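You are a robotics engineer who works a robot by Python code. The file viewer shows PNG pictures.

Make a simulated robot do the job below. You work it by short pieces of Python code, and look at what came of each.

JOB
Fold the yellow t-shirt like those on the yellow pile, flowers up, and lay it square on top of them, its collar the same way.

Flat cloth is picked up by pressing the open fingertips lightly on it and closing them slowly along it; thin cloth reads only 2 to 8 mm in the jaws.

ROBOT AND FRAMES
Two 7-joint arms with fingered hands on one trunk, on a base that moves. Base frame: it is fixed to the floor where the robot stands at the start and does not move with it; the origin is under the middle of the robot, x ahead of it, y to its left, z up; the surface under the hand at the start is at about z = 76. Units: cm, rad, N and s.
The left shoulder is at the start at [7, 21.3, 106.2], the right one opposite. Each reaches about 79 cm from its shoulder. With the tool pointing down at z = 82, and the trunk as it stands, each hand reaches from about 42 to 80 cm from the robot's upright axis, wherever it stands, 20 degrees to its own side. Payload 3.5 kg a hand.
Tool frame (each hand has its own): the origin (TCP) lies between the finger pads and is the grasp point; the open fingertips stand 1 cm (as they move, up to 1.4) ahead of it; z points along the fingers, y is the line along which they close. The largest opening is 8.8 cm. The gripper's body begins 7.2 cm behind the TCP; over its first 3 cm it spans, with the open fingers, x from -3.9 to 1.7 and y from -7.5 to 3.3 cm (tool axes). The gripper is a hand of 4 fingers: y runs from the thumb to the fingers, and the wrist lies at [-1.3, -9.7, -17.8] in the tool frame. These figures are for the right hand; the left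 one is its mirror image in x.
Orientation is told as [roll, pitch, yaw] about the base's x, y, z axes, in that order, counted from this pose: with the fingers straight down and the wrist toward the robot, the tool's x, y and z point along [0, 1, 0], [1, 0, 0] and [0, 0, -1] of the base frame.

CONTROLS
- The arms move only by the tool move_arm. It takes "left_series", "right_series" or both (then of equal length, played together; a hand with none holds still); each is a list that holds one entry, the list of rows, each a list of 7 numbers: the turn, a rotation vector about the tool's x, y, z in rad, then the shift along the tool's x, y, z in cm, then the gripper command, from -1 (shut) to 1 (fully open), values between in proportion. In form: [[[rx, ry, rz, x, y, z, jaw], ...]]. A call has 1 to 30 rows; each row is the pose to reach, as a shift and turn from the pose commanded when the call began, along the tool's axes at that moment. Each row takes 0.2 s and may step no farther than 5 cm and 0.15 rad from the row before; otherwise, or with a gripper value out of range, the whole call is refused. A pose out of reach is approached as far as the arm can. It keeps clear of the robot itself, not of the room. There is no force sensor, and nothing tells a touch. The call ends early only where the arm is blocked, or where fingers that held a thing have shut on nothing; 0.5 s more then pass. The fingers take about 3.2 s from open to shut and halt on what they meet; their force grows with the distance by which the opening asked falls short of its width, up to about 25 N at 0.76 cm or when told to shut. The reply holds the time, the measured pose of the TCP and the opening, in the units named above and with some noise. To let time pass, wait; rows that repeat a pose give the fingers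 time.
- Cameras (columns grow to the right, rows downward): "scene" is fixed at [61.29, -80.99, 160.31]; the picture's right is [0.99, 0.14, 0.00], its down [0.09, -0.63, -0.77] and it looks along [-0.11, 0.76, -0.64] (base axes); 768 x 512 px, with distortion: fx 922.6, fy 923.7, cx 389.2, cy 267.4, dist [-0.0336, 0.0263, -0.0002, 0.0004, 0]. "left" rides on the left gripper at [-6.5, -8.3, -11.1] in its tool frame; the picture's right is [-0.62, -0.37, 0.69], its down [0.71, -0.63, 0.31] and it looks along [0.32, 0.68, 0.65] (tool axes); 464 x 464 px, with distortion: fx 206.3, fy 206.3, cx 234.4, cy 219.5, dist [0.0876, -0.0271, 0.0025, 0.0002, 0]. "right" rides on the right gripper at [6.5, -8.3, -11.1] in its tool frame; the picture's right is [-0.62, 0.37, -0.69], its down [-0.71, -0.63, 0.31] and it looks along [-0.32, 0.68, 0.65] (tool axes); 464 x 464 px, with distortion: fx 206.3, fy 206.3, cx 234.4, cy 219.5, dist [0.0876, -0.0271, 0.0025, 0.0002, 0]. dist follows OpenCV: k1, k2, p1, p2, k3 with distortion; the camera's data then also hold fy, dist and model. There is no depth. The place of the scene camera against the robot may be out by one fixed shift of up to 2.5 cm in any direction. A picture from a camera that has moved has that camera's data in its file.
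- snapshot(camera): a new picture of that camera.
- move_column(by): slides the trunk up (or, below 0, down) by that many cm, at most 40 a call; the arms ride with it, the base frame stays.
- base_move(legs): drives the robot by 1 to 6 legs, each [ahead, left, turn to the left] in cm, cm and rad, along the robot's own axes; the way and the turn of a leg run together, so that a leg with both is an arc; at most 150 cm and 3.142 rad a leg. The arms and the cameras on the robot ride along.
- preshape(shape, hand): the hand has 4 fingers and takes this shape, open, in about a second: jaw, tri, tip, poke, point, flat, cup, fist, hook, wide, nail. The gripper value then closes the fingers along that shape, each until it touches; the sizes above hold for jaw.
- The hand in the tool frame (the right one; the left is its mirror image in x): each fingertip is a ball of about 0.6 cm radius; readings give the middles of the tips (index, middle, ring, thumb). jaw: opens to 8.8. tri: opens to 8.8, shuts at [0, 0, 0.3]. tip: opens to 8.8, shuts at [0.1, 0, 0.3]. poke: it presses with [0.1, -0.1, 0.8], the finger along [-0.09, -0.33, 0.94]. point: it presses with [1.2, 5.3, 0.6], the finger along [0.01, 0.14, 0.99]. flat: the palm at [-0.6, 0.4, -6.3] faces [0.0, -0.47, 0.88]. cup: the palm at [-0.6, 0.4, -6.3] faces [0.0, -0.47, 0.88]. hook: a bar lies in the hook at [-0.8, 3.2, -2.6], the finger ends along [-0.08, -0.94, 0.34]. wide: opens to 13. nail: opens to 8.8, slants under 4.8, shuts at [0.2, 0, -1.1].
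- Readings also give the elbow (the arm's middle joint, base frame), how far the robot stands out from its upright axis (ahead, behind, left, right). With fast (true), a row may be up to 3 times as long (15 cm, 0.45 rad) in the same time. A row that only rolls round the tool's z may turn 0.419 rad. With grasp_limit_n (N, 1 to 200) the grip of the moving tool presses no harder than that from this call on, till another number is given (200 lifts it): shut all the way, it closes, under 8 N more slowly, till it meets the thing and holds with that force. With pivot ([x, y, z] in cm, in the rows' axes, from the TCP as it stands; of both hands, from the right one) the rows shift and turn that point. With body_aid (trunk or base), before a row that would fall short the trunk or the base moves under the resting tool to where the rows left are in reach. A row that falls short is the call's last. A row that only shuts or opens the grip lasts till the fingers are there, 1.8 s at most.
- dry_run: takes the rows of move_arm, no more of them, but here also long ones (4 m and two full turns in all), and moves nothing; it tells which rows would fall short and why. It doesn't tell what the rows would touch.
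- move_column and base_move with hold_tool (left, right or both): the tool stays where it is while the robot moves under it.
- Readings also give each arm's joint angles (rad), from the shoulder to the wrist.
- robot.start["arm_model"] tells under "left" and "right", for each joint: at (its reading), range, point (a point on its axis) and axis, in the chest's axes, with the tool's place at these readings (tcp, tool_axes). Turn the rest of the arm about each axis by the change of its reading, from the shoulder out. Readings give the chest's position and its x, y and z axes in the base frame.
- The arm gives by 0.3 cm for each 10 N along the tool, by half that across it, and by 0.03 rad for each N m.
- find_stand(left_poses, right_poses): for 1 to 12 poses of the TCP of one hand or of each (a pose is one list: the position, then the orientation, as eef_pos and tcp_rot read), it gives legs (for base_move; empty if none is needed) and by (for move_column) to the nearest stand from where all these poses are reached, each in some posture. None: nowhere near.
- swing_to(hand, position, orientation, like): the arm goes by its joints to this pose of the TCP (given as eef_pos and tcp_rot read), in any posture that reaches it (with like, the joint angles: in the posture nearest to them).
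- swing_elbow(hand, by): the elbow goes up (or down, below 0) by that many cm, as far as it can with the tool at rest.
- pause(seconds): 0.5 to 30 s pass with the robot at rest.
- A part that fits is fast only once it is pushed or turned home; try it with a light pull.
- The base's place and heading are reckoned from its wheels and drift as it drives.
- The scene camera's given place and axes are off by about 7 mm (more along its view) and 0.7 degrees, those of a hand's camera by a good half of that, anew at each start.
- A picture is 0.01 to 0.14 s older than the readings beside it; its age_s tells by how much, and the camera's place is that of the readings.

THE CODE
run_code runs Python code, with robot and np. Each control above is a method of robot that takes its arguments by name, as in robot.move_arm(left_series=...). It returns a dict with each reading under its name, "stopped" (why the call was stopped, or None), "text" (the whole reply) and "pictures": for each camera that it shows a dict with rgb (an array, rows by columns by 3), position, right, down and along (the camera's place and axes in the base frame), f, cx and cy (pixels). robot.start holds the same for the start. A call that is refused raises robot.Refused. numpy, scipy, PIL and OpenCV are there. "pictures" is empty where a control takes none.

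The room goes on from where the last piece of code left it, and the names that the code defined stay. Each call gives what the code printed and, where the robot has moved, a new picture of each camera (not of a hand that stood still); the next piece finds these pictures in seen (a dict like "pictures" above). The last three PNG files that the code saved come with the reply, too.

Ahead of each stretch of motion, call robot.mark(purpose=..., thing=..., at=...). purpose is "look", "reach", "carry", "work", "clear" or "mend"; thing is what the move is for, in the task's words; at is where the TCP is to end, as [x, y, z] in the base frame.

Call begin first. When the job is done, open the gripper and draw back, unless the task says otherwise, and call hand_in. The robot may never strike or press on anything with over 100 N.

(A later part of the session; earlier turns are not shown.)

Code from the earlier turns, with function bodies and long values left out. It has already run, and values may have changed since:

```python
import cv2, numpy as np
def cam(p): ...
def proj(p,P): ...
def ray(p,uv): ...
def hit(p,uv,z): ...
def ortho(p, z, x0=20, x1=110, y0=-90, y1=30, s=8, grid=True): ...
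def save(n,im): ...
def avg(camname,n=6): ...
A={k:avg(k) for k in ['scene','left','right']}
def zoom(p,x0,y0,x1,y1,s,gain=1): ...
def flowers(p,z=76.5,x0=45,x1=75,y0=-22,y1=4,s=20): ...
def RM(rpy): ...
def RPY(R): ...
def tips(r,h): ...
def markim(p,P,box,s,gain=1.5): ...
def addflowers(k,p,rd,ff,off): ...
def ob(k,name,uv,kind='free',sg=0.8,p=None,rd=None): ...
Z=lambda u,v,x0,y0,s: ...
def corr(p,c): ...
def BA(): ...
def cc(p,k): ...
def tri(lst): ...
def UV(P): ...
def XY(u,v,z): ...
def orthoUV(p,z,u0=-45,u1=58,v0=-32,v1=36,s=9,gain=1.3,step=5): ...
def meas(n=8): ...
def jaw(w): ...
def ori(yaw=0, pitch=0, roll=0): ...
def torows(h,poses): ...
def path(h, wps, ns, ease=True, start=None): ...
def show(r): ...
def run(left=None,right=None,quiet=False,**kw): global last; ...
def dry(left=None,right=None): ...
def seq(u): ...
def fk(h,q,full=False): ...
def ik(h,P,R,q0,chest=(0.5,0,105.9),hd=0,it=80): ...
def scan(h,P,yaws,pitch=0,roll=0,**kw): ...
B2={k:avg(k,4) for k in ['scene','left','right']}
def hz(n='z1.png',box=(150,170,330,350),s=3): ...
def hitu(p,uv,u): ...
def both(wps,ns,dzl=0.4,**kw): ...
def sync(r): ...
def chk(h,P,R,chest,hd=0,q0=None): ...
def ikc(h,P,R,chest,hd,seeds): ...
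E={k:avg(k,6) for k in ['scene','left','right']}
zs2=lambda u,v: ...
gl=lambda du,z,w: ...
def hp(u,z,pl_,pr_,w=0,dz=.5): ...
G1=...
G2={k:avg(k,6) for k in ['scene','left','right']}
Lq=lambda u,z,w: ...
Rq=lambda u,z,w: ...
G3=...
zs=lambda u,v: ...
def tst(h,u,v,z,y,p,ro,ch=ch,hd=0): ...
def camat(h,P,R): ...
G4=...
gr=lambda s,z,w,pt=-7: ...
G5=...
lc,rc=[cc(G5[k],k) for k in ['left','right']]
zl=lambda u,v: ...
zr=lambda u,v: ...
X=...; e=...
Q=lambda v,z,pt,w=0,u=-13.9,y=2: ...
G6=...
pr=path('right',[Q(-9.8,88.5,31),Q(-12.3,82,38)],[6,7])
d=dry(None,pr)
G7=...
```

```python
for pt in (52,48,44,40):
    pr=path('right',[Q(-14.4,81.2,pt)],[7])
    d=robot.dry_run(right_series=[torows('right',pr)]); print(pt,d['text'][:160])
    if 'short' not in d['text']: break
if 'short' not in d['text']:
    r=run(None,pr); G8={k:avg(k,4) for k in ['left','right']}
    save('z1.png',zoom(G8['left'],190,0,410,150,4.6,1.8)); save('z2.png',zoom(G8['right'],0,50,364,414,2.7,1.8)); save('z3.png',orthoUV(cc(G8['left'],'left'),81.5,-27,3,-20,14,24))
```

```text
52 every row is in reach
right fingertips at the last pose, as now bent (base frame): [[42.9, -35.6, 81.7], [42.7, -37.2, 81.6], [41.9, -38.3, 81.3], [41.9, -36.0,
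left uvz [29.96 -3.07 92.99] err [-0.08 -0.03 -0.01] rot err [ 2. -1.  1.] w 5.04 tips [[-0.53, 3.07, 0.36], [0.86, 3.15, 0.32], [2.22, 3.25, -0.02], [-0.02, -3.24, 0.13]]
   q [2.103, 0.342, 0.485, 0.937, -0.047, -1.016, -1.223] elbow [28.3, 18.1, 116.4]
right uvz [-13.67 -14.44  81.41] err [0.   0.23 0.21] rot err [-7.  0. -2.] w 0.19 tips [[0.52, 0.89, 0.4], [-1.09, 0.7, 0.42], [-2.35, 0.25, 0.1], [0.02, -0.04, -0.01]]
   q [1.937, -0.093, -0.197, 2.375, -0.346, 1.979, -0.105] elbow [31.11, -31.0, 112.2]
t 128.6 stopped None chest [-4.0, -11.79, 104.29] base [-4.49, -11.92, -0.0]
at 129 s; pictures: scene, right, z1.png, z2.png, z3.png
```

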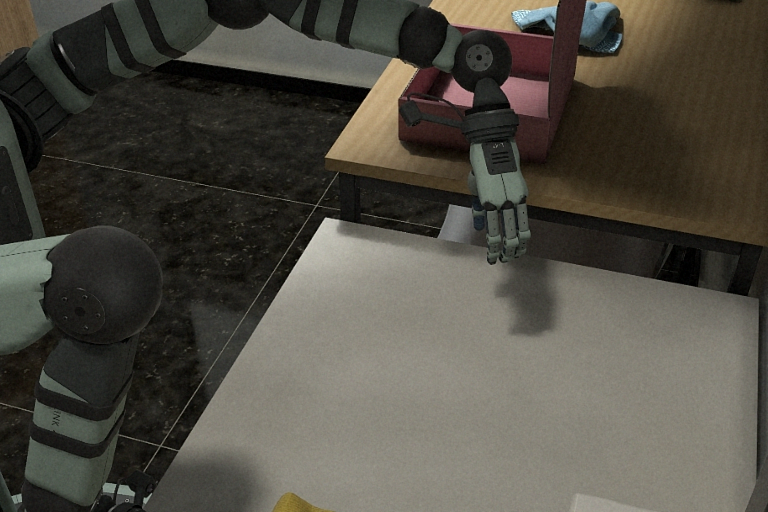

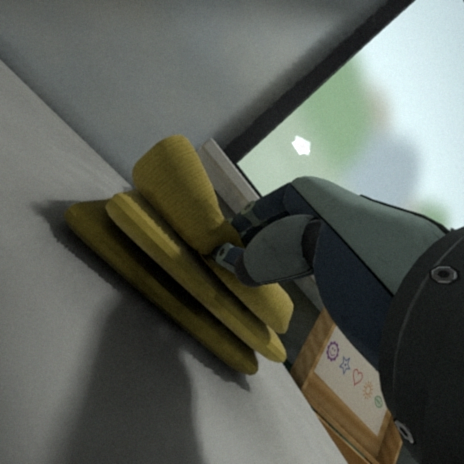

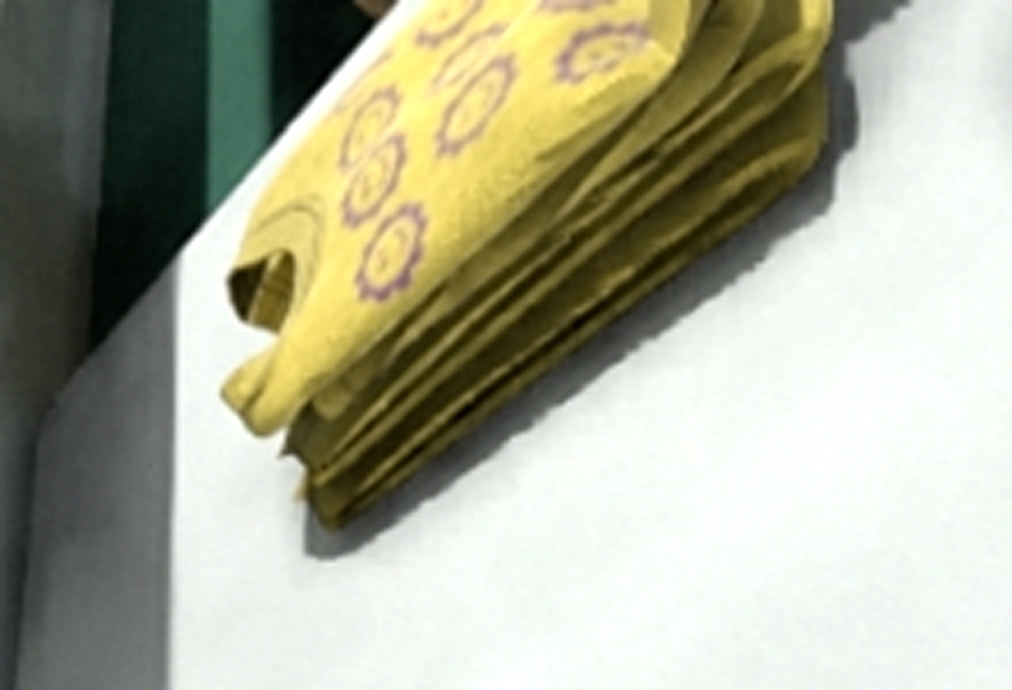

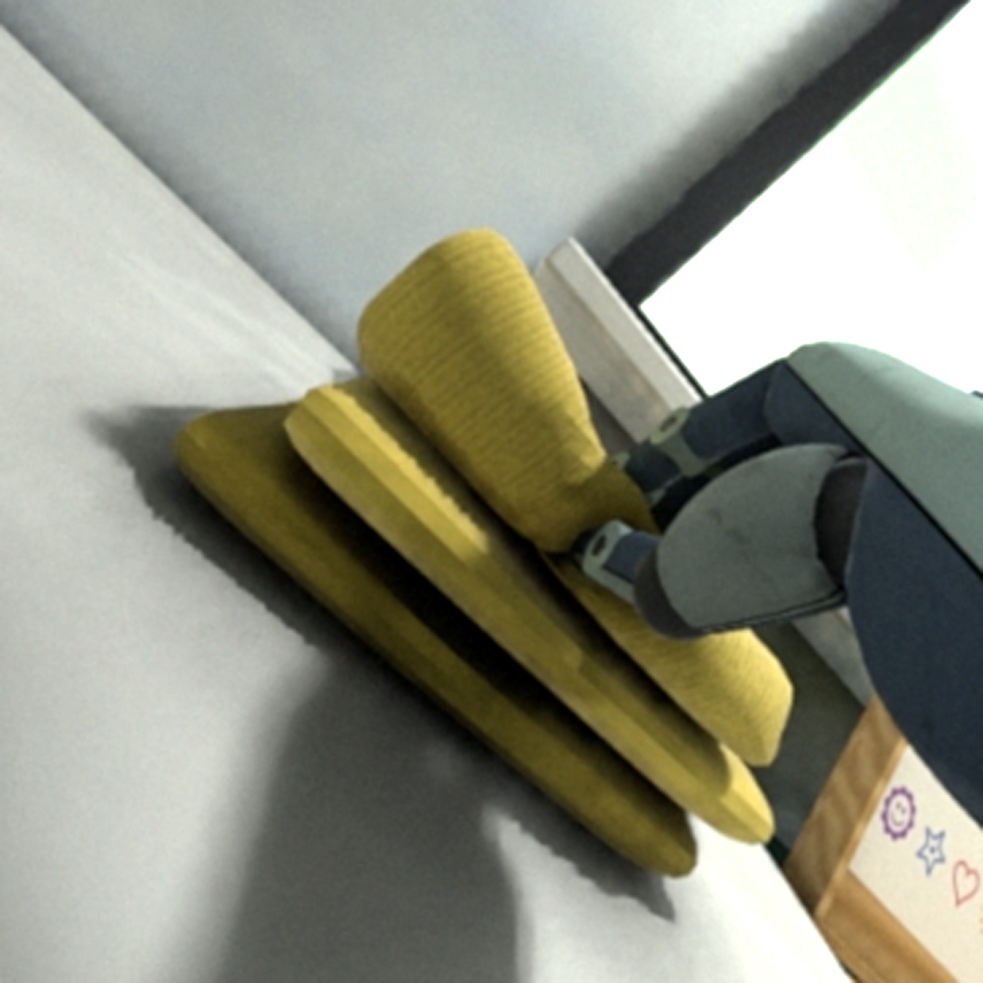

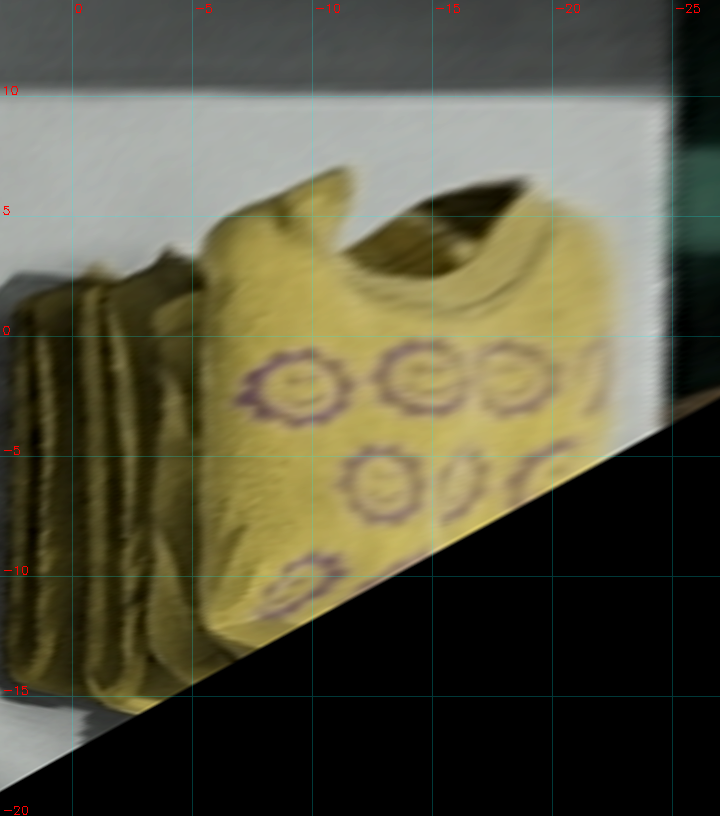

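```python
robot.mark(purpose="clear",thing="yellow t-shirt",at=list(map(float,XY(-10,-16,94))))
pr=[Q(-14.0,81.7,52,1.5),Q(-13.7,82.2,51,2.8),Q(-13.7,82.7,49,4.0)]
pr+=path('right',[Q(-17.5,84.5,42,4.6),Q(-18,90,25,4.6,-12),Q(-15,94,0,4.6,-9)],[4,5,5],start=pr[-1])
d=dry(None,pr)
if 'short' not in d['text']:
    r=run(None,pr); G9={k:avg(k,5) for k in ['left','right']}
    save('z1.png',zoom(G9['left'],190,0,410,150,4.6,1.8)); save('z2.png',zoom(G9['right'],60,160,340,464,3.4,1.8)); save('z3.png',orthoUV(cc(G9['right'],'right'),81.5,-27,0,-20,12,26))
```

```text
right hand would fall short: row 6, 7, 8, 9, 10, 11, 12, 13, 14, 15, 16, 17 (row 6: joint 4 at its end (1 is at the shoulder); short by 1.0 cm and 0.017 rad; another posture of the arm reaches the last pose; with body_aid the robot looks for a place from which the rows are in reach)
right fingertips at the last pose, as now bent (base frame): [[43.1, -30.6, 93.6], [42.8, -32.2, 93.6], [42.2, -33.4, 93.9], [42.1, -31.0, 94.0]]
at 129 s; pictures: scene
```

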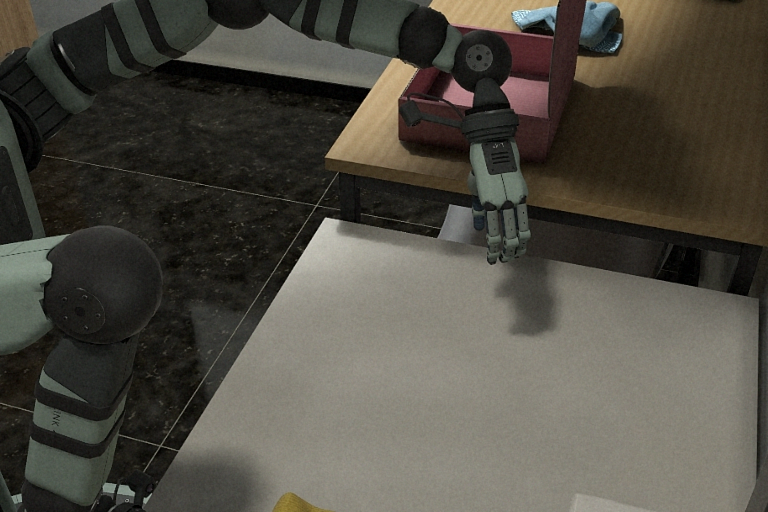

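```python
base_=[Q(-14.0,81.7,52,1.5),Q(-13.7,82.2,51,2.8),Q(-13.9,82.7,47,4.0),Q(-14.3,83.1,41,5.2)]
for v1,v2,y2 in [(-15.3,-12,2),(-15,-10,2),(-14.5,-9,2),(-14.5,-8,15)]:
    pr=base_+path('right',[Q(v1,84.3,28,6.6),Q(v1+.3,88.5,14,7,-13),Q(v2,94,0,7,-10,y2)],[3,4,5],start=base_[-1])
    d=robot.dry_run(right_series=[torows('right',pr)]); print(v1,v2,d['text'][:160])
    if 'short' not in d['text']: break
if 'short' not in d['text']:
    r=run(None,pr); G9={k:avg(k,5) for k in ['left','right']}
    save('z1.png',zoom(G9['left'],190,0,410,150,4.6,1.8)); save('z2.png',zoom(G9['right'],60,160,340,464,3.4,1.8)); save('z3.png',orthoUV(cc(G9['right'],'right'),81.5,-27,0,-20,12,26))
```

```text
-15.3 -12 right hand would fall short: row 7, 8, 9, 10, 11, 12, 13, 14, 15, 16 (row 7: joint 4 at its end (1 is at the shoulder); short by 0.9 cm and 0.105 rad; another p
-15 -10 right hand would fall short: row 7, 8, 9, 10, 11, 12, 13, 14, 15, 16 (row 7: joint 4 at its end (1 is at the shoulder); short by 0.5 cm and 0.052 rad; another p
-14.5 -9 right hand would fall short: row 7, 8, 9, 10, 11, 12, 13, 14, 15, 16 (row 7: joint 4 at its end (1 is at the shoulder); short by 0.4 cm and 0.07 rad; another po
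-14.5 -8 right hand would fall short: row 7, 8, 9, 10, 11, 12, 13, 14, 15, 16 (row 7: joint 4 at its end (1 is at the shoulder); short by 0.4 cm and 0.07 rad; another po
at 131 s; pictures: scene
```

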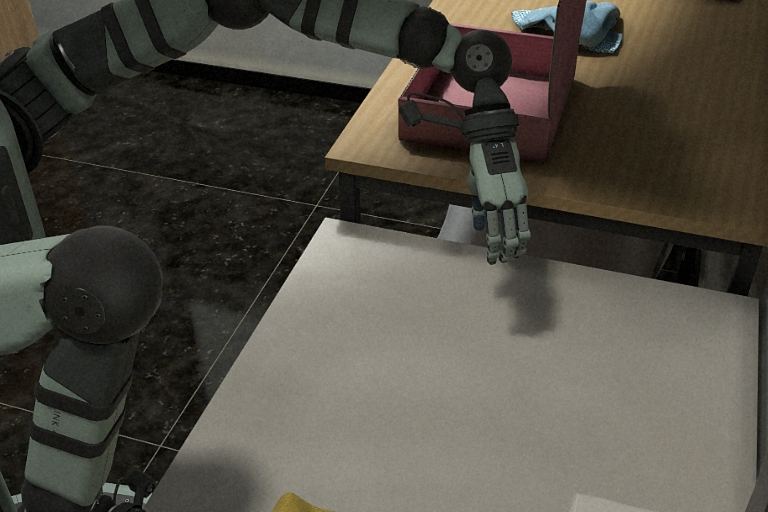

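```python
r=run(None,[Q(-14.0,81.7,52,1.5),Q(-13.7,82.2,51,2.8),Q(-13.8,82.7,49,4.0)],quiet=True)
r=robot.base_move(legs=[[-4.5,0.3,0]]); last=r; sync(r); show(r)
pr=path('right',[Q(-17.5,87,32,5,-13.5),Q(-13,94,0,5,-9.5)],[5,6])
d=dry(None,pr)
if 'short' not in d['text']:
    r=run(None,pr); G9={k:avg(k,5) for k in ['left','right']}
    save('z1.png',zoom(G9['left'],170,0,390,170,4.6,1.8)); save('z2.png',zoom(G9['right'],60,160,340,464,3.4,1.8)); save('z3.png',orthoUV(cc(G9['right'],'right'),81.5,-27,0,-20,12,26))
```

```text
left uvz [29.6  -7.55 92.97] err [0. 0. 0.] rot err [0. 0. 0.] w 5.04 tips [[-0.53, 3.07, 0.36], [0.86, 3.15, 0.32], [2.22, 3.25, -0.02], [-0.02, -3.24, 0.13]]
   q [2.096, 0.342, 0.487, 0.927, -0.047, -1.025, -1.222] elbow [23.79, 18.4, 116.3]
right uvz [-14.09 -18.47  82.75] err [0. 0. 0.] rot err [0. 0. 0.] w 4.08 tips [[0.58, 2.61, 0.36], [-0.84, 2.61, 0.34], [-2.33, 2.6, 0.0], [-0.03, -2.76, 0.16]]
   q [2.04, -0.099, -0.209, 2.417, -0.351, 1.861, -0.099] elbow [25.59, -30.5, 115.1]
t 134.6 stopped None chest [-8.55, -11.45, 104.3] base [-8.76, -11.65, 0.002]
right hand would fall short: row 5, 6, 7, 8, 9, 10, 11 (row 5: joint 4 at its end (1 is at the shoulder); short by 0.8 cm and 0.052 rad; another posture of the arm reaches the last pose; with body_aid the robot looks for a place from which the rows are in reach)
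right fingertips at the last pose, as now bent (base frame): [[46.8, -31.9, 93.7], [46.6, -33.3, 93.7], [46.4, -34.7, 94.0], [41.4, -31.7, 93.8]]
at 135 s; pictures: scene, right, left
```

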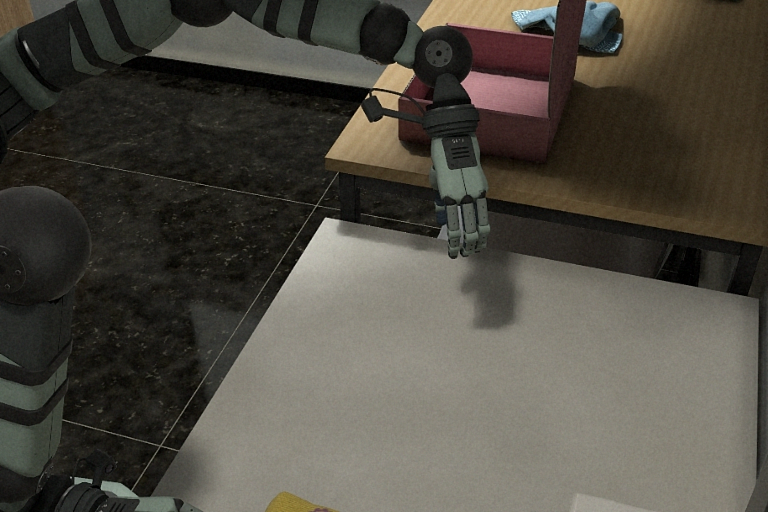

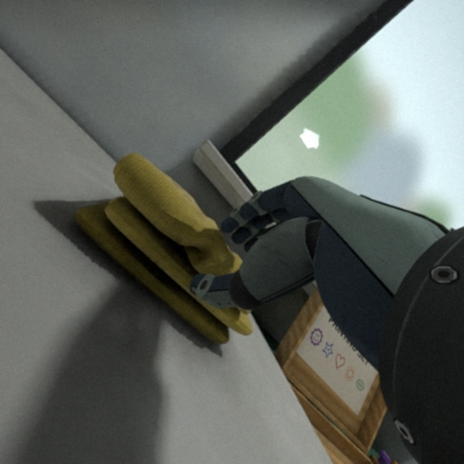

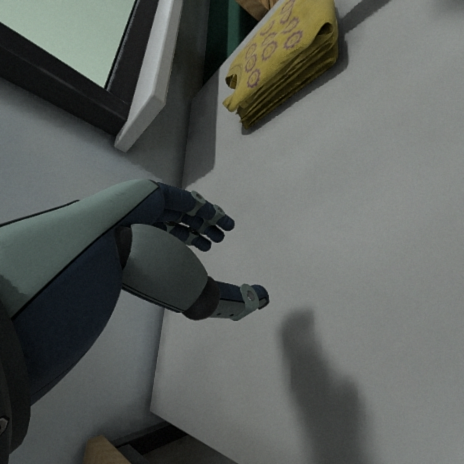

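```python
for wp in [[Q(-16.8,86.5,44,5,-13.8),Q(-12,91,26,5,-12),Q(-8.5,95,0,5,-10)],[Q(-16,86.5,46,5,-13.8),Q(-10,91,30,5,-12),Q(-6,95,0,5,-10)]]:
    pr=path('right',wp,[4,4,5])
    d=robot.dry_run(right_series=[torows('right',pr)]); print(d['text'][:160])
    if 'short' not in d['text']: break
if 'short' not in d['text']:
    r=run(None,pr); G9={k:avg(k,5) for k in ['left','right']}
    save('z1.png',zoom(G9['left'],190,0,370,150,5.5,1.8)); save('z2.png',zoom(G9['right'],60,160,340,464,3.4,1.8)); save('z3.png',orthoUV(cc(G9['right'],'right'),81.5,-27,0,-20,12,26))
```

```text
every row is in reach
right fingertips at the last pose, as now bent (base frame): [[51.1, -33.1, 94.7], [50.9, -34.5, 94.7], [50.8, -35.9, 95.0], [45.8, -32.9,
left uvz [29.55 -7.56 92.99] err [-0.02 -0.05  0.02] rot err [0. 0. 0.] w 5.04 tips [[-0.53, 3.07, 0.36], [0.86, 3.15, 0.32], [2.22, 3.25, -0.02], [-0.02, -3.24, 0.13]]
   q [2.098, 0.342, 0.487, 0.93, -0.047, -1.023, -1.222] elbow [23.79, 18.4, 116.3]
right uvz [-10.12  -8.44  94.99] err [ 0.04 -0.13 -0.01] rot err [ 3. -5.  1.] w 4.85 tips [[0.45, 3.07, 0.32], [-0.88, 3.09, 0.31], [-2.26, 3.16, -0.06], [-0.01, -3.13, 0.24]]
   q [2.445, 0.546, 0.768, 1.737, 0.932, -0.054, -0.332] elbow [16.5, -46.41, 123.09]
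t 139.4 stopped None chest [-8.53, -11.49, 104.28] base [-8.76, -11.65, 0.002]
at 139 s; pictures: scene, right, z1.png, z2.png, z3.png
```

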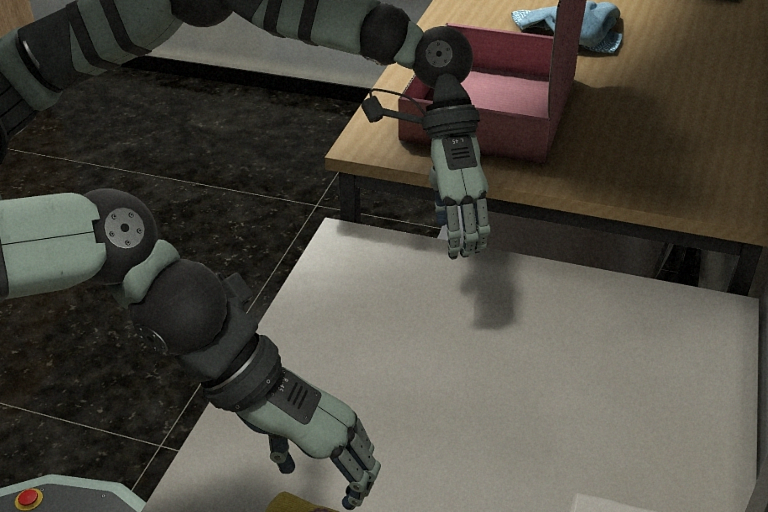

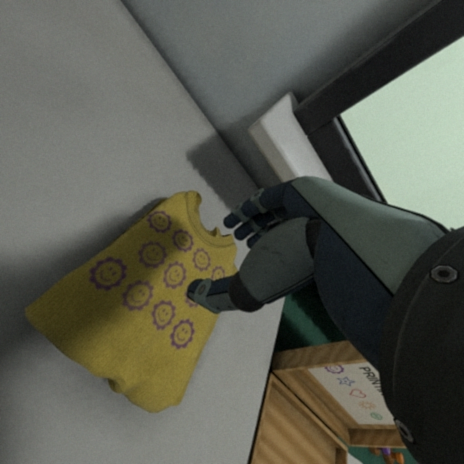

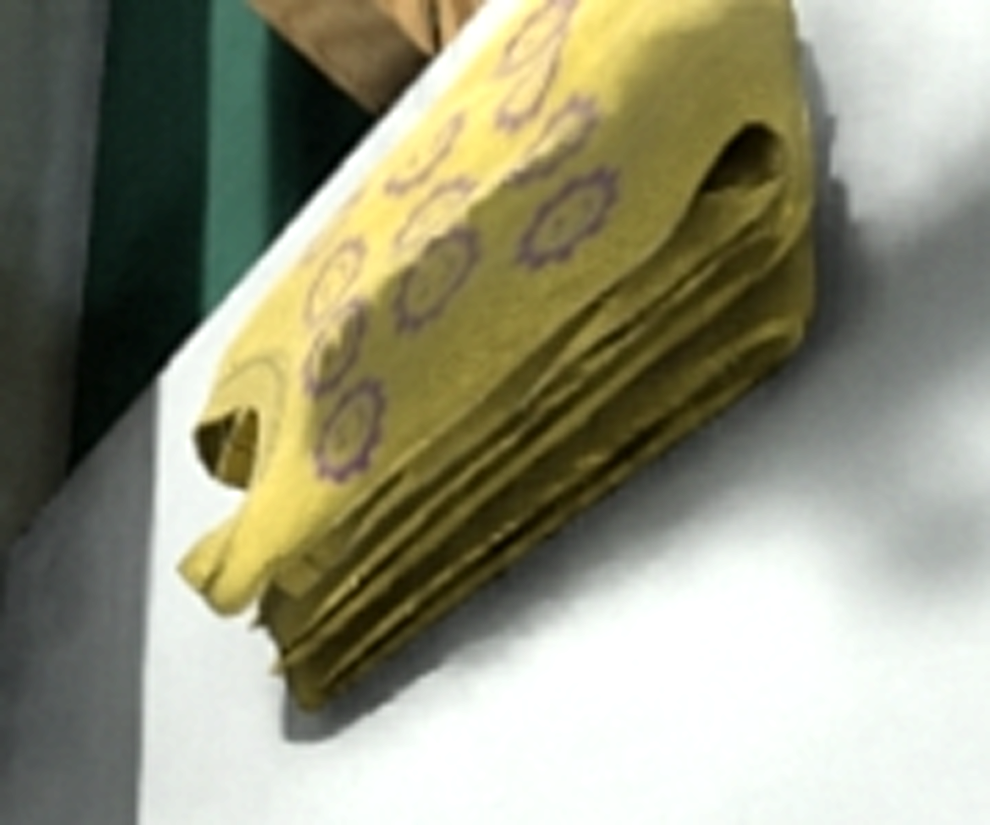

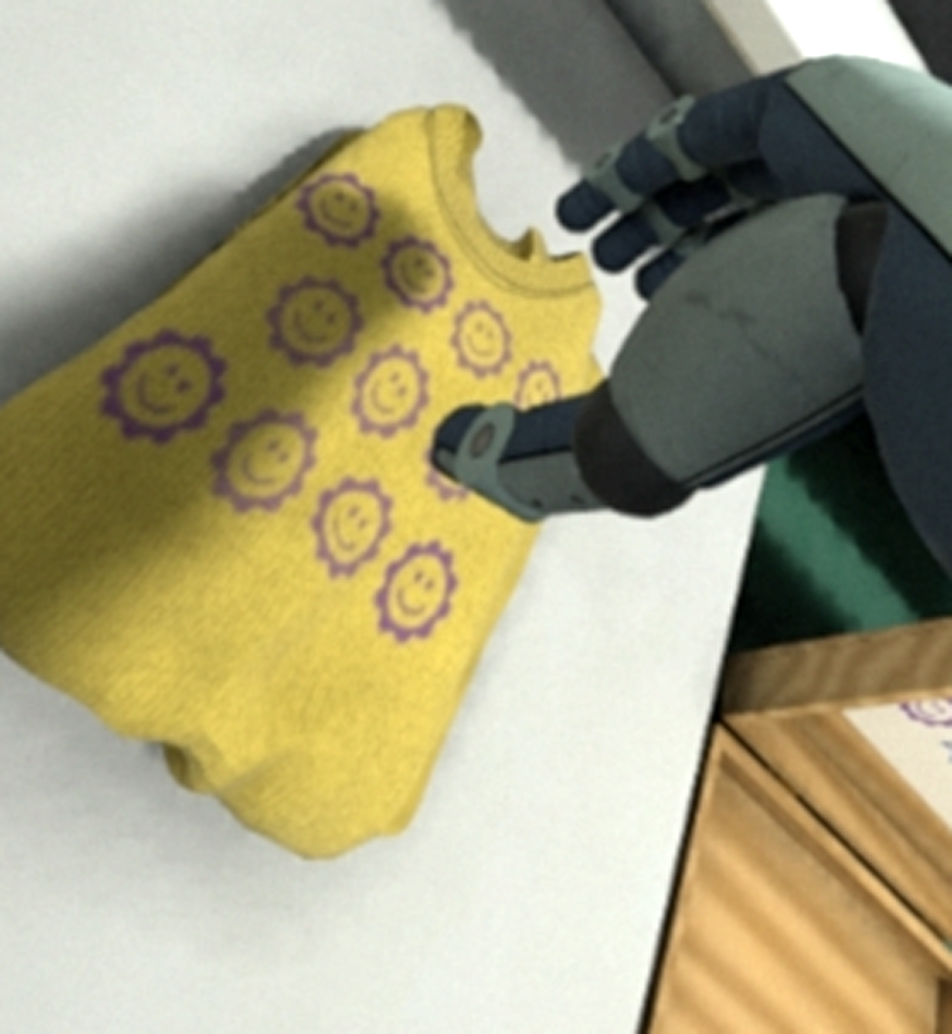

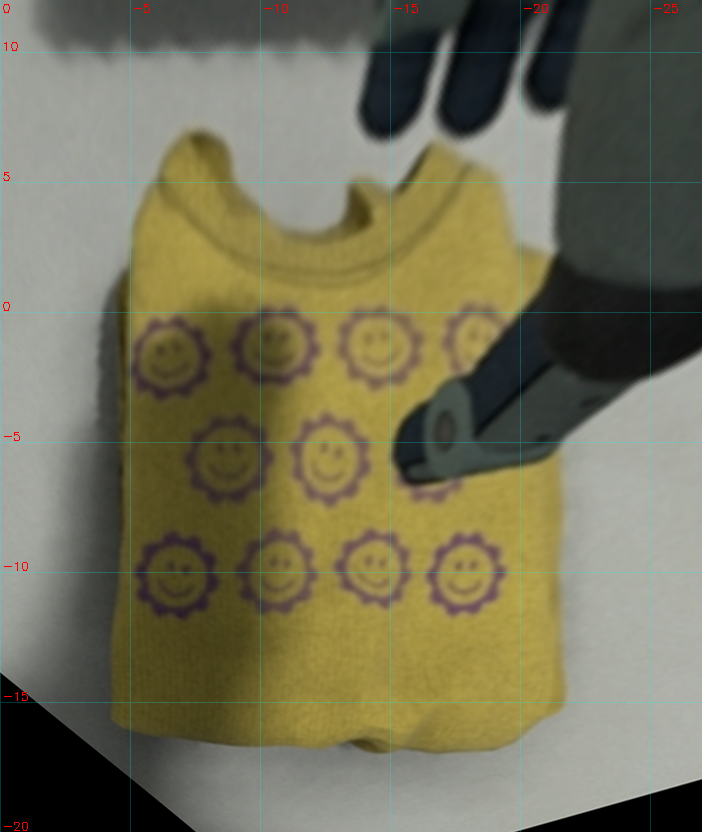

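```python
lc,rc=[cc(G9[k],k) for k in ['left','right']]
zl=lambda u,v:Z(u,v,190,0,5.5); zr=lambda u,v:Z(u,v,60,160,3.4)
M=[('r1a',(350,432),(338,210)),('r1b',(336,350),(417,273)),('r1c',(333,280),(481,338)),('r2a',(437,277),(314,321)),('r2b',(440,215),(390,391)),('r3a',(567,218),(162,385)),('r3b',(555,138),(264,460)),('r3c',(528,95),(351,526)),('r3d',(537,35),(416,591)),('neckR',(195,430),(588,255)),('neckL',(180,570),(478,122)),('shoulderL',(228,612),(430,106))]
for n,a,b in M:
    X,e=tri([(lc,zl(*a)),(rc,zr(*b))]); print(n,UV(X),e)
X,e=tri([(lc,zl(760,122)),(rc,(25,312))]); print('foldL',UV(X),e)
# pile's corners now, on the left picture (u of its left side known)
print('pile neck tips',hitu(lc,[zl(253,625),zl(272,668)],-8.0))
print('pile bottom',UV(hit(lc,[zl(312,710),zl(795,352)],76.4)))
l4=cc(G4['left'],'left'); print('before',UV(hit(l4,[(258.3,118.5),(362,40)],76.4)))
print(UV(hit(cc(G7['left'],'left'),[Z(318,543,190,0,4.6),Z(785,185,190,0,4.6)],76.4)),UV(hit(cc(G8['left'],'left'),[Z(335,527,190,0,4.6),Z(820,160,190,0,4.6)],76.4)),UV(hit(cc(G5['left'],'left'),[Z(538,423,110,0,3.6),Z(900,150,110,0,3.6)],76.4)))
save('z1.png',zoom(avg('scene',4),240,470,380,512,6,1.8))
```

```text
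r1a [-6.31 -2.88 83.07] [array([ 0., -0.]), array([ 0., -0.])]
r1b [-9.94 -2.76 83.59] [array([-0.3,  0.1]), array([-0.3,  0.3])]
r1c [-13.6   -2.77  83.64] [array([-0.3,  0.1]), array([-0.3,  0.3])]
r2a [-8.29 -6.83 83.69] [array([-0.5,  0.2]), array([-0.5,  0.5])]
r2b [-11.98  -6.77  83.3 ] [array([-1.1,  0.5]), array([-1.3,  1.4])]
r3a [ -6.5  -10.76  83.1 ] [array([-0.4,  0.2]), array([-0.6,  0.5])]
r3b [-10.12 -10.73  83.23] [array([-0.9,  0.6]), array([-1.2,  1.3])]
r3c [-13.79 -10.28  82.97] [array([ 0.5, -0.3]), array([ 0.5, -0.7])]
r3d [-17.24 -10.54  82.57] [array([-0.4,  0.3]), array([-0.4,  0.7])]
neckR [-16.43   5.67  82.45] [array([-0.4,  0. ]), array([-0.3,  0.3])]
neckL [-7.79  5.56 82.95] [array([ 0.3, -0. ]), array([ 0.3, -0.3])]
shoulderL [-5.94  4.7  81.66] [array([-1.3,  0.1]), array([-1.3,  1.2])]
foldL [ -4.49 -15.75  82.45] [array([ 1. , -0.9]), array([ 1.9, -1.7])]
pile neck tips [[-8.    5.36 79.19]
 [-8.    6.22 77.14]]
pile bottom [[ -5.05   4.68  76.4 ]
 [ -4.5  -14.25  76.4 ]]
before [[ -4.74   5.65  76.4 ]
 [ -4.35 -13.82  76.4 ]]
[[ -4.98   5.6   76.4 ]
 [ -4.7  -13.6   76.4 ]] [[ -5.12   4.61  76.4 ]
 [ -4.61 -14.57  76.4 ]] [[ -5.12   5.54  76.4 ]
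 [ -4.59 -13.46  76.4 ]]
at 139 s; pictures: z1.png
```

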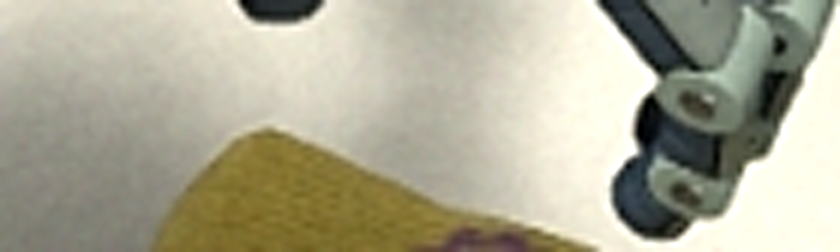

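```python
robot.mark(purpose="work",thing="yellow t-shirt",at=list(map(float,XY(-13,-1.5,81.6))))
T=lambda u,v,z,w,y=90:(XY(u,v,z),ori(y,0,0),w)
pr=path('right',[T(-11.6,-1.5,86.5,4.5,85),T(-11.6,-1.5,81.6,4.5)],[12,5])
for i in range(1,8):
    w=4.5+.5*i; pr.append(T(-11.6-.21*i,-1.5,81.6,w))
pr+=path('right',[T(-13,-4,88,7)],[6],start=pr[-1])
d=dry(None,pr)
if 'short' not in d['text']:
    r=run(None,pr); G10={k:avg(k,5) for k in ['left','right']}
    save('z1.png',zoom(G10['left'],190,0,370,150,5.5,1.8)); save('z3.png',orthoUV(cc(G10['right'],'right'),82,-27,0,-20,12,26))
```

```text
every row is in reach
right fingertips at the last pose, as now bent (base frame): [[52.5, -33.8, 87.7], [53.8, -34.0, 87.7], [55.2, -34.2, 88.0], [52.0, -40.0, 87.8]]
Traceback (most recent call last):
  File "code68", line 10, in <module>
    r=run(None,pr); G10={k:avg(k,5) for k in ['left','right']}
  File "code9", line 29, in run
    r=robot.move_arm(**a,**kw)
Refused: row 5 steps farther than a row can; nothing moved
at 139 s; pictures: scene
```

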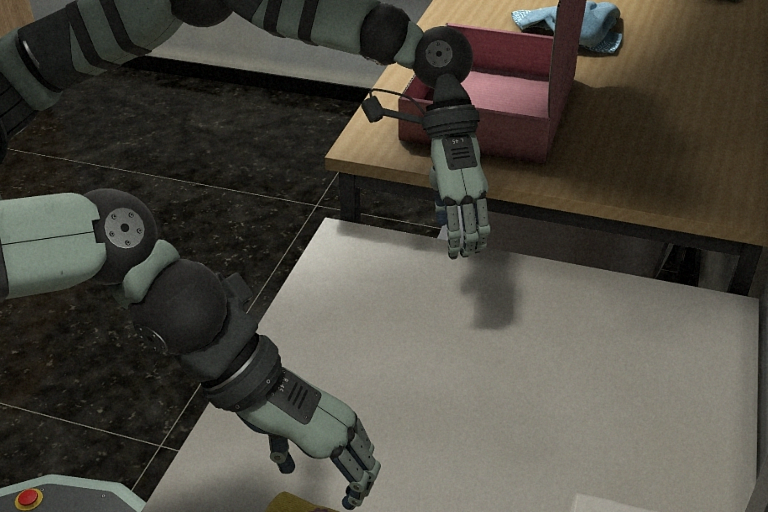

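```python
pr=path('right',[T(-11.6,-1.5,86.5,4.5,82),T(-11.6,-1.5,81.6,4.5)],[15,5])
for i in range(1,8):
    w=4.5+.5*i; pr.append(T(-11.6-.21*i,-1.5,81.6,w))
r=run(None,pr); G10a={k:avg(k,4) for k in ['left','right']}
r=run(None,path('right',[T(-13,-2,86,7.5),T(-12.3,-7,88.5,5.5)],[4,4])); G10={k:avg(k,5) for k in ['left','right']}
save('z1.png',np.hstack([zoom(G10a['left'],200,0,360,150,4,1.8),zoom(G10['left'],200,0,360,150,4,1.8)])); save('z3.png',orthoUV(cc(G10['right'],'right'),82,-27,0,-20,12,26))
```

```text
left uvz [29.52 -7.56 93.  ] err [-0.02 -0.08  0.03] rot err [0. 0. 0.] w 5.04 tips [[-0.53, 3.07, 0.36], [0.86, 3.15, 0.32], [2.22, 3.25, -0.02], [-0.02, -3.24, 0.13]]
   q [2.1, 0.344, 0.487, 0.932, -0.047, -1.021, -1.222] elbow [23.78, 18.39, 116.42]
right uvz [-13.27  -1.25  81.68] err [ 0.21 -0.24  0.08] rot err [ 2. -5. -1.] w 8.76 tips [[0.54, 5.0, 0.15], [-0.91, 5.02, 0.35], [-2.34, 4.6, 0.05], [0.0, -5.39, 0.03]]
   q [1.724, 0.415, 0.59, 0.552, -0.002, -1.281, -1.695] elbow [25.8, -43.21, 106.19]
t 145.3 stopped None chest [-8.52, -11.52, 104.28] base [-8.76, -11.65, 0.002]
left uvz [29.51 -7.53 92.97] err [ 0.01 -0.09  0.  ] rot err [0. 0. 0.] w 5.04 tips [[-0.53, 3.07, 0.36], [0.86, 3.15, 0.32], [2.22, 3.25, -0.02], [-0.02, -3.24, 0.13]]
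   q [2.1, 0.342, 0.487, 0.932, -0.047, -1.021, -1.222] elbow [23.81, 18.4, 116.3]
right uvz [-12.41  -6.97  88.44] err [ 0.01 -0.11 -0.06] rot err [ 5. -3. -2.] w 5.35 tips [[0.48, 3.34, 0.3], [-0.87, 3.27, 0.22], [-2.3, 3.29, -0.08], [-0.07, -3.26, 0.35]]
   q [2.152, 0.559, 0.454, 1.168, 0.058, -1.065, -1.656] elbow [21.01, -47.39, 116.2]
t 147.8 stopped None chest [-8.48, -11.52, 104.28] base [-8.76, -11.65, 0.002]
at 148 s; pictures: scene, right, z1.png, z3.png
```

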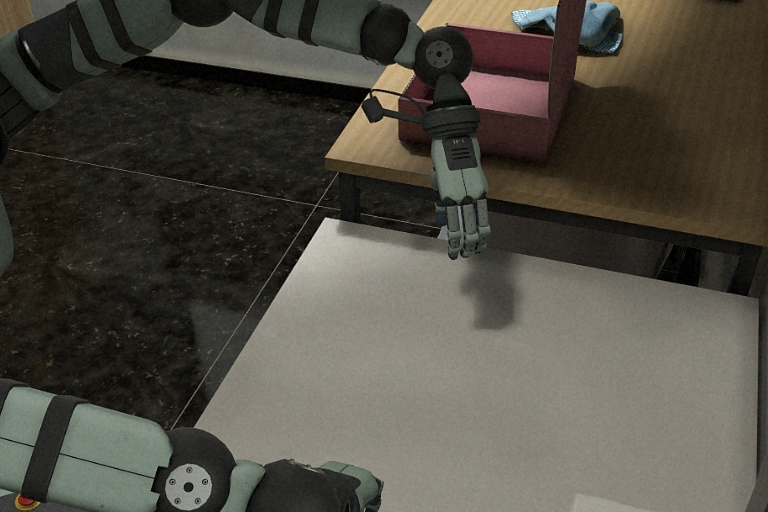

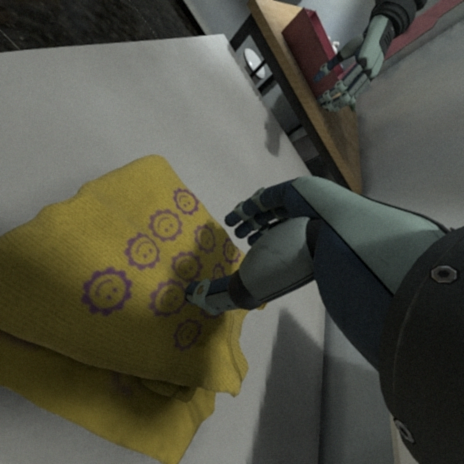

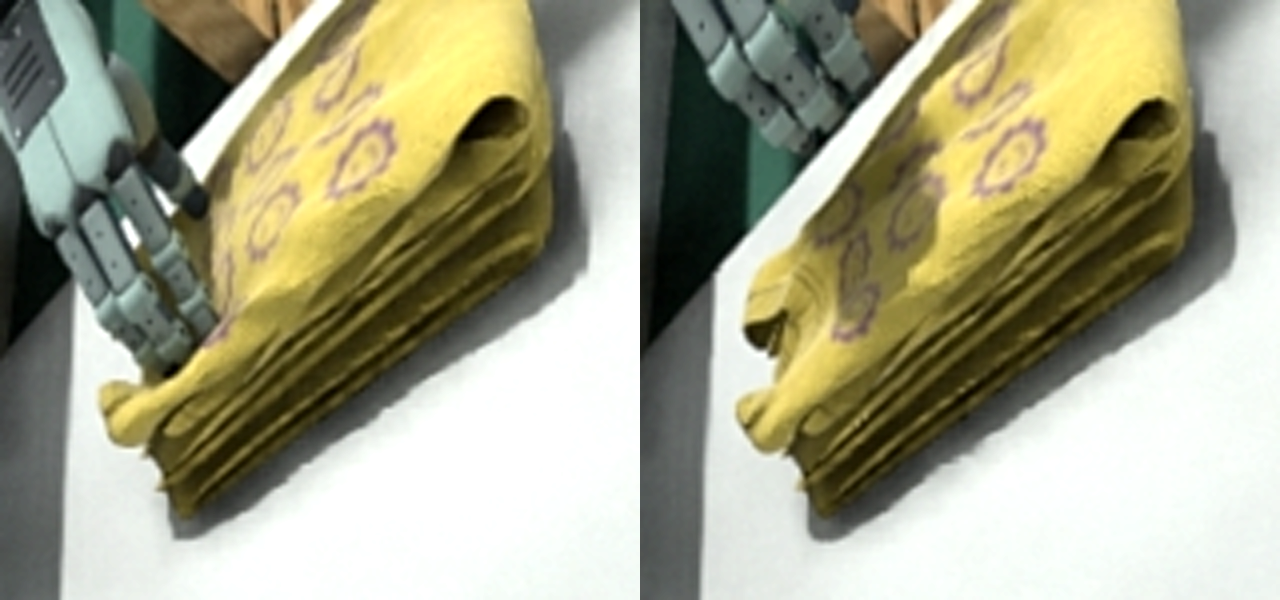

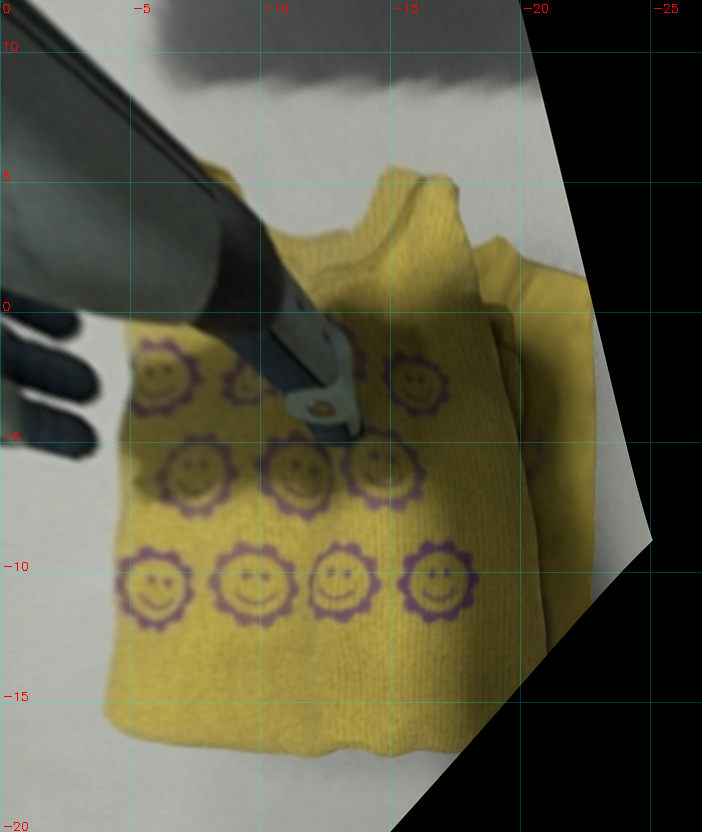

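```python
save('z1.png',zoom(G10['right'],0,130,290,464,3.1,2.2))
save('z2.png',np.hstack([zoom(G2['left'],30,30,250,200,2.6,1.6),zoom(G3['left'],50,0,270,170,2.6,1.6)]))
save('z3.png',np.hstack([zoom(G9['right'],240,320,430,464,3,1.5),zoom(G6['right'],240,320,430,464,3,1.5)]))
```

```text
at 148 s; pictures: z1.png, z2.png, z3.png
```

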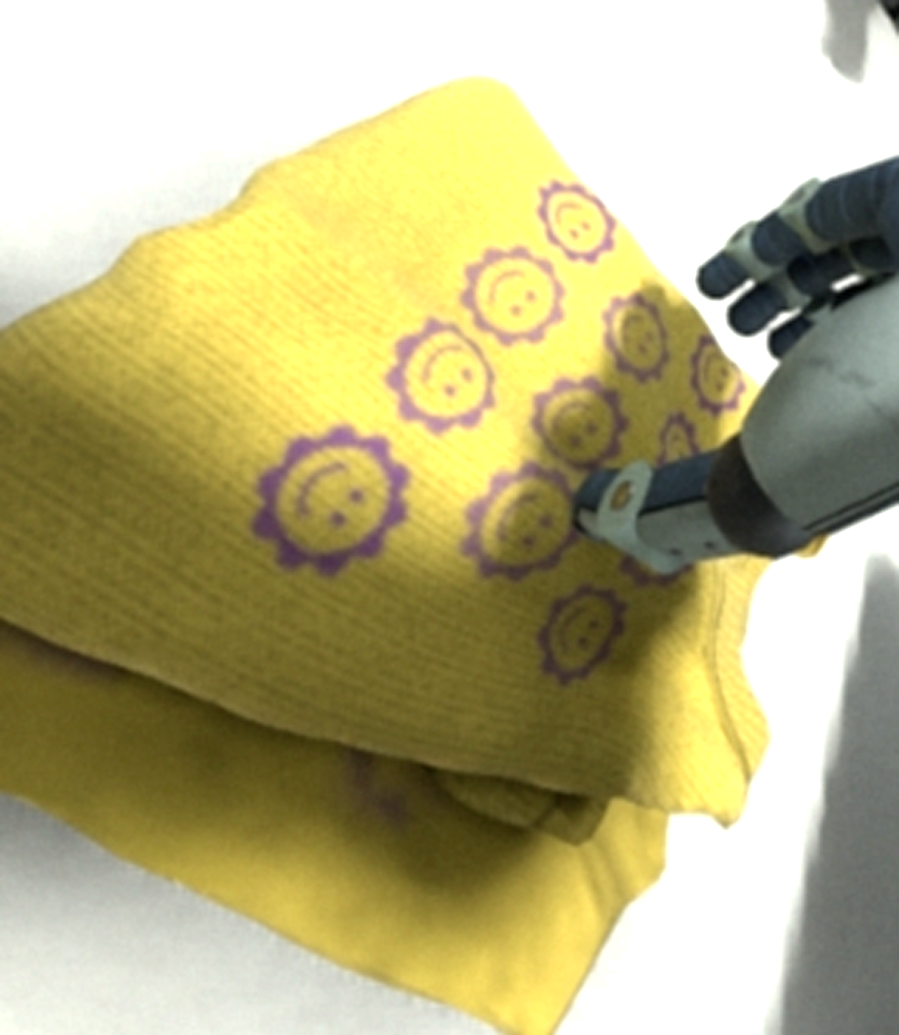

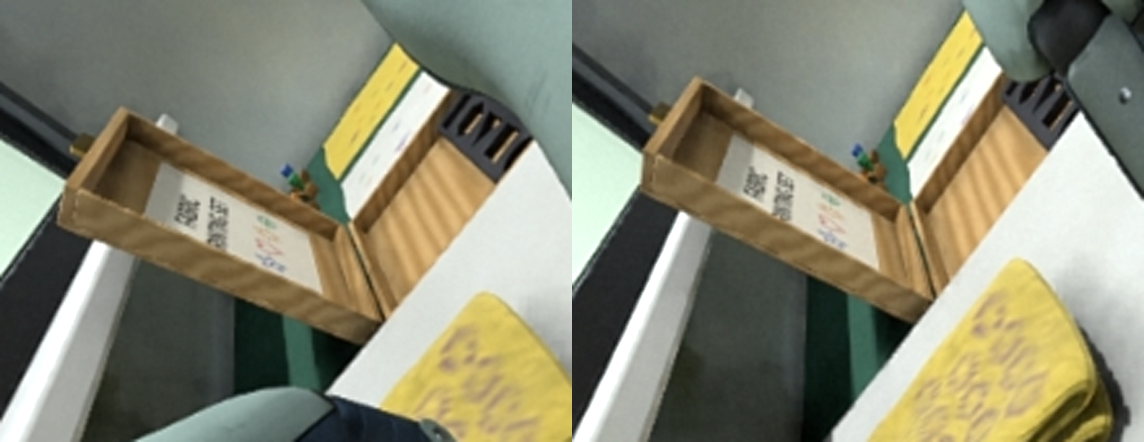

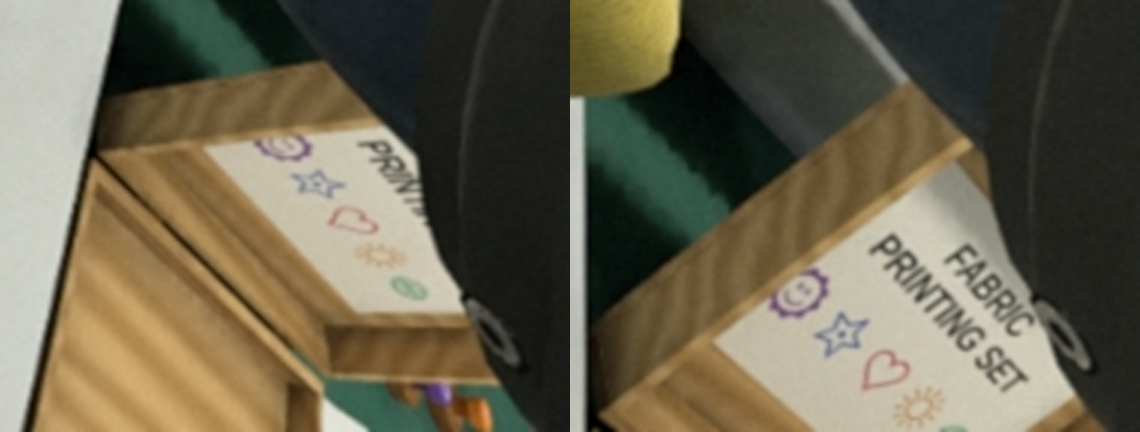

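```python
l2,l3,r6=cc(G2['left'],'left'),cc(G3['left'],'left'),cc(G6['right'],'right')
for n,o in [('lid top front',[(l2,Z(66,180,30,30,2.6)),(l3,Z(643-572,152,50,0,2.6)),(r6,Z(970-570,143,240,320,3))]),('lid top back',[(l2,Z(60,224,30,30,2.6)),(l3,Z(641-572,191,50,0,2.6)),(r6,Z(908-570,82,240,320,3))]),('lid low',[(l2,Z(383,322,30,30,2.6)),(l3,Z(934-572,298,50,0,2.6)),(r6,Z(600-570,412,240,320,3))])]:
    X,e=tri(o); print(n,UV(X),e)
lc,rc=[cc(G10[k],k) for k in ['left','right']]
zl=lambda u,v:Z(u-640,v,200,0,4); zr=lambda u,v:Z(u,v,0,130,3.1)
for n,a,b in [('r1a',(855,312),(718,377)),('r1d',(838,215),(582,633)),('r2a',(917,218),(637,337)),('r2b',(925,165),(579,423)),('r3a',(1010,158),(576,221)),('r3b',(1000,110),(513,295)),('r3c',(985,75),(440,376)),('neckR',(745,330),(768,740))]:
    X,e=tri([(lc,zl(*a)),(rc,zr(*b))]); print(n,UV(X),e)
for z in (80.3,81.3): print('edge',z,UV(hit(rc,[zr(*q) for q in [(0,620),(280,728),(430,768),(600,795),(730,826)]],z))[:,:2].ravel())
print('hem corner',UV(hit(rc,[zr(435,785),zr(500,820),zr(585,842)],79.8))[:,:2].ravel())
print('pile edge',UV(hit(rc,[zr(0,793),zr(250,915),zr(540,1040)],78.8))[:,:2].ravel())
```

```text
lid top front [-36.86  -0.05  98.44] [array([7.9, 2.2]), array([ 6.4, -1.9]), array([  4.9, -18.7])]
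lid top back [-36.29   2.42  97.62] [array([8.9, 1. ]), array([ 6.5, -0.9]), array([  5.6, -17.9])]
lid low [-42.73  -3.03  75.41] [array([ 0.6, -0.9]), array([0.4, 0.3]), array([ 0.4, -3.4])]
r1a [-6.79 -2.88 82.83] [array([ 0.6, -0.2]), array([0.9, 0.4])]
r1d [-15.94  -2.13  82.08] [array([ 2.9, -0.9]), array([6.1, 2.8])]
r2a [-8.4  -6.63 83.1 ] [array([ 0.7, -0.3]), array([1.1, 0.6])]
r2b [-12.01  -6.83  82.84] [array([-0.7,  0.3]), array([-1.1, -0.6])]
r3a [ -6.82 -10.78  83.  ] [array([ 0.4, -0.3]), array([0.5, 0.4])]
r3b [-10.41 -10.65  82.88] [array([ 0.4, -0.3]), array([0.7, 0.4])]
r3c [-13.56 -10.43  82.85] [array([ 1.4, -1.1]), array([2.7, 1.6])]
neckR [-15.11   5.44  82.15] [array([0.3, 0. ]), array([0.7, 0.3])]
edge 80.3 [-21.06 -13.14 -20.52  -7.6  -19.84  -3.91 -18.46   1.25 -17.21   6.64]
edge 81.3 [-21.06 -13.16 -20.54  -7.91 -19.9   -4.41 -18.58   0.49 -17.4    5.6 ]
hem corner [-20.03  -3.3  -19.95  -1.11 -19.42   1.77]
pile edge [-23.13 -10.78 -23.2   -5.15 -23.02   3.62]
at 148 s; pictures: none, as the robot has not moved
```

```python
r5,r9,rA=cc(G5['right'],'right'),cc(G9['right'],'right'),cc(A['right'],'right')
for n,o in [('top back',[(r5,Z(948,872,0,100,2.7)),(r6,Z(908-570,82,240,320,3))]),('top back + G9',[(r5,Z(948,872,0,100,2.7)),(r6,Z(908-570,82,240,320,3)),(r9,Z(325,62,240,320,3))]),('flower',[(r6,Z(798-570,293,240,320,3)),(r9,Z(283,142,240,320,3)),(l2,Z(279,267,30,30,2.6))]),('star',[(r6,Z(840-570,334,240,320,3)),(r9,Z(318,185,240,320,3)),(rA,Z(712,921,0,0,2.2))]),('low',[(r6,Z(600-570,412,240,320,3)),(r9,Z(98,153,240,320,3)),(rA,Z(560,882,0,0,2.2))])]:
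    X,e=tri(o); print(n,UV(X),e)
for u in (-38,-41,-44): print(u,hitu(l2,[Z(66,180,30,30,2.6),Z(60,224,30,30,2.6),Z(383,322,30,30,2.6)],u)[:,1:].ravel(),hitu(r6,[Z(970-570,143,240,320,3)],u)[:,1:].ravel())
```

```text
top back [-52.73  10.36  94.28] [array([-8.2, -5.5]), array([7.3, 2.9])]
top back + G9 [-36.27   1.36  96.36] [array([-35.4,  29.4]), array([ 0.2, -6.6]), array([31.7, -5. ])]
flower [-47.35   0.67  84.73] [array([ 1.1, -1. ]), array([-1.7,  3.4]), array([-1.6,  1.3])]
star [-55.46   2.38  83.19] [array([-0.1, -1.8]), array([-1.2,  0.4]), array([0.7, 0.9])]
low [-43.64  -2.9   74.71] [array([ 0.2, -0.8]), array([-0.7,  0.8]), array([ 0.5, -0.3])]
-38 [ 0.81 99.4   3.84 98.64 -4.01 77.32] [-1.   96.78]
-41 [ 1.91 99.48  5.12 98.67 -3.19 76.09] [ 0.65 96.4 ]
-44 [ 3.01 99.55  6.4  98.69 -2.37 74.85] [ 2.31 96.02]
at 148 s; pictures: none, as the robot has not moved
```

```python
robot.mark(purpose="mend",thing="yellow t-shirt",at=list(map(float,XY(-20.5,-3.3,81))))
T2=lambda u,z,w,pt,v=-3.3:(XY(u,v,z),ori(88,pt,0),w)
pr=path('right',[T2(-18.6,85,4.6,13),T2(-19,80.7,4.6,15)],[6,5])
d=dry(None,pr)
if 'short' not in d['text']:
    r=run(None,pr); G11={k:avg(k,4) for k in ['left','right']}
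    save('z1.png',zoom(G11['left'],200,0,360,150,5,1.8)); save('z2.png',zoom(G11['right'],40,130,340,430,3.2,2.2))
```

```text
every row is in reach
right fingertips at the last pose, as now bent (base frame): [[52.3, -39.7, 81.3], [53.7, -39.9, 81.3], [55.1, -40.2, 81.6], [51.6, -46.0, 79.6]]
left uvz [29.54 -7.58 93.01] err [-0.04 -0.06  0.04] rot err [0. 0. 0.] w 5.04 tips [[-0.53, 3.07, 0.36], [0.86, 3.15, 0.32], [2.22, 3.25, -0.02], [-0.02, -3.24, 0.13]]
   q [2.098, 0.342, 0.487, 0.929, -0.047, -1.023, -1.222] elbow [23.81, 18.4, 116.3]
right uvz [-19.24  -3.07  81.  ] err [ 0.19 -0.27  0.3 ] rot err [-6. -6.  1.] w 4.51 tips [[0.42, 2.89, 0.22], [-0.97, 2.9, 0.3], [-2.33, 2.98, -0.06], [-0.06, -2.77, 0.19]]
   q [1.592, 0.637, 0.824, 0.52, -0.134, -1.398, -1.726] elbow [23.1, -48.6, 102.89]
t 150.5 stopped None chest [-8.57, -11.5, 104.28] base [-8.77, -11.65, 0.002]
at 150 s; pictures: scene, right, z1.png, z2.png
```

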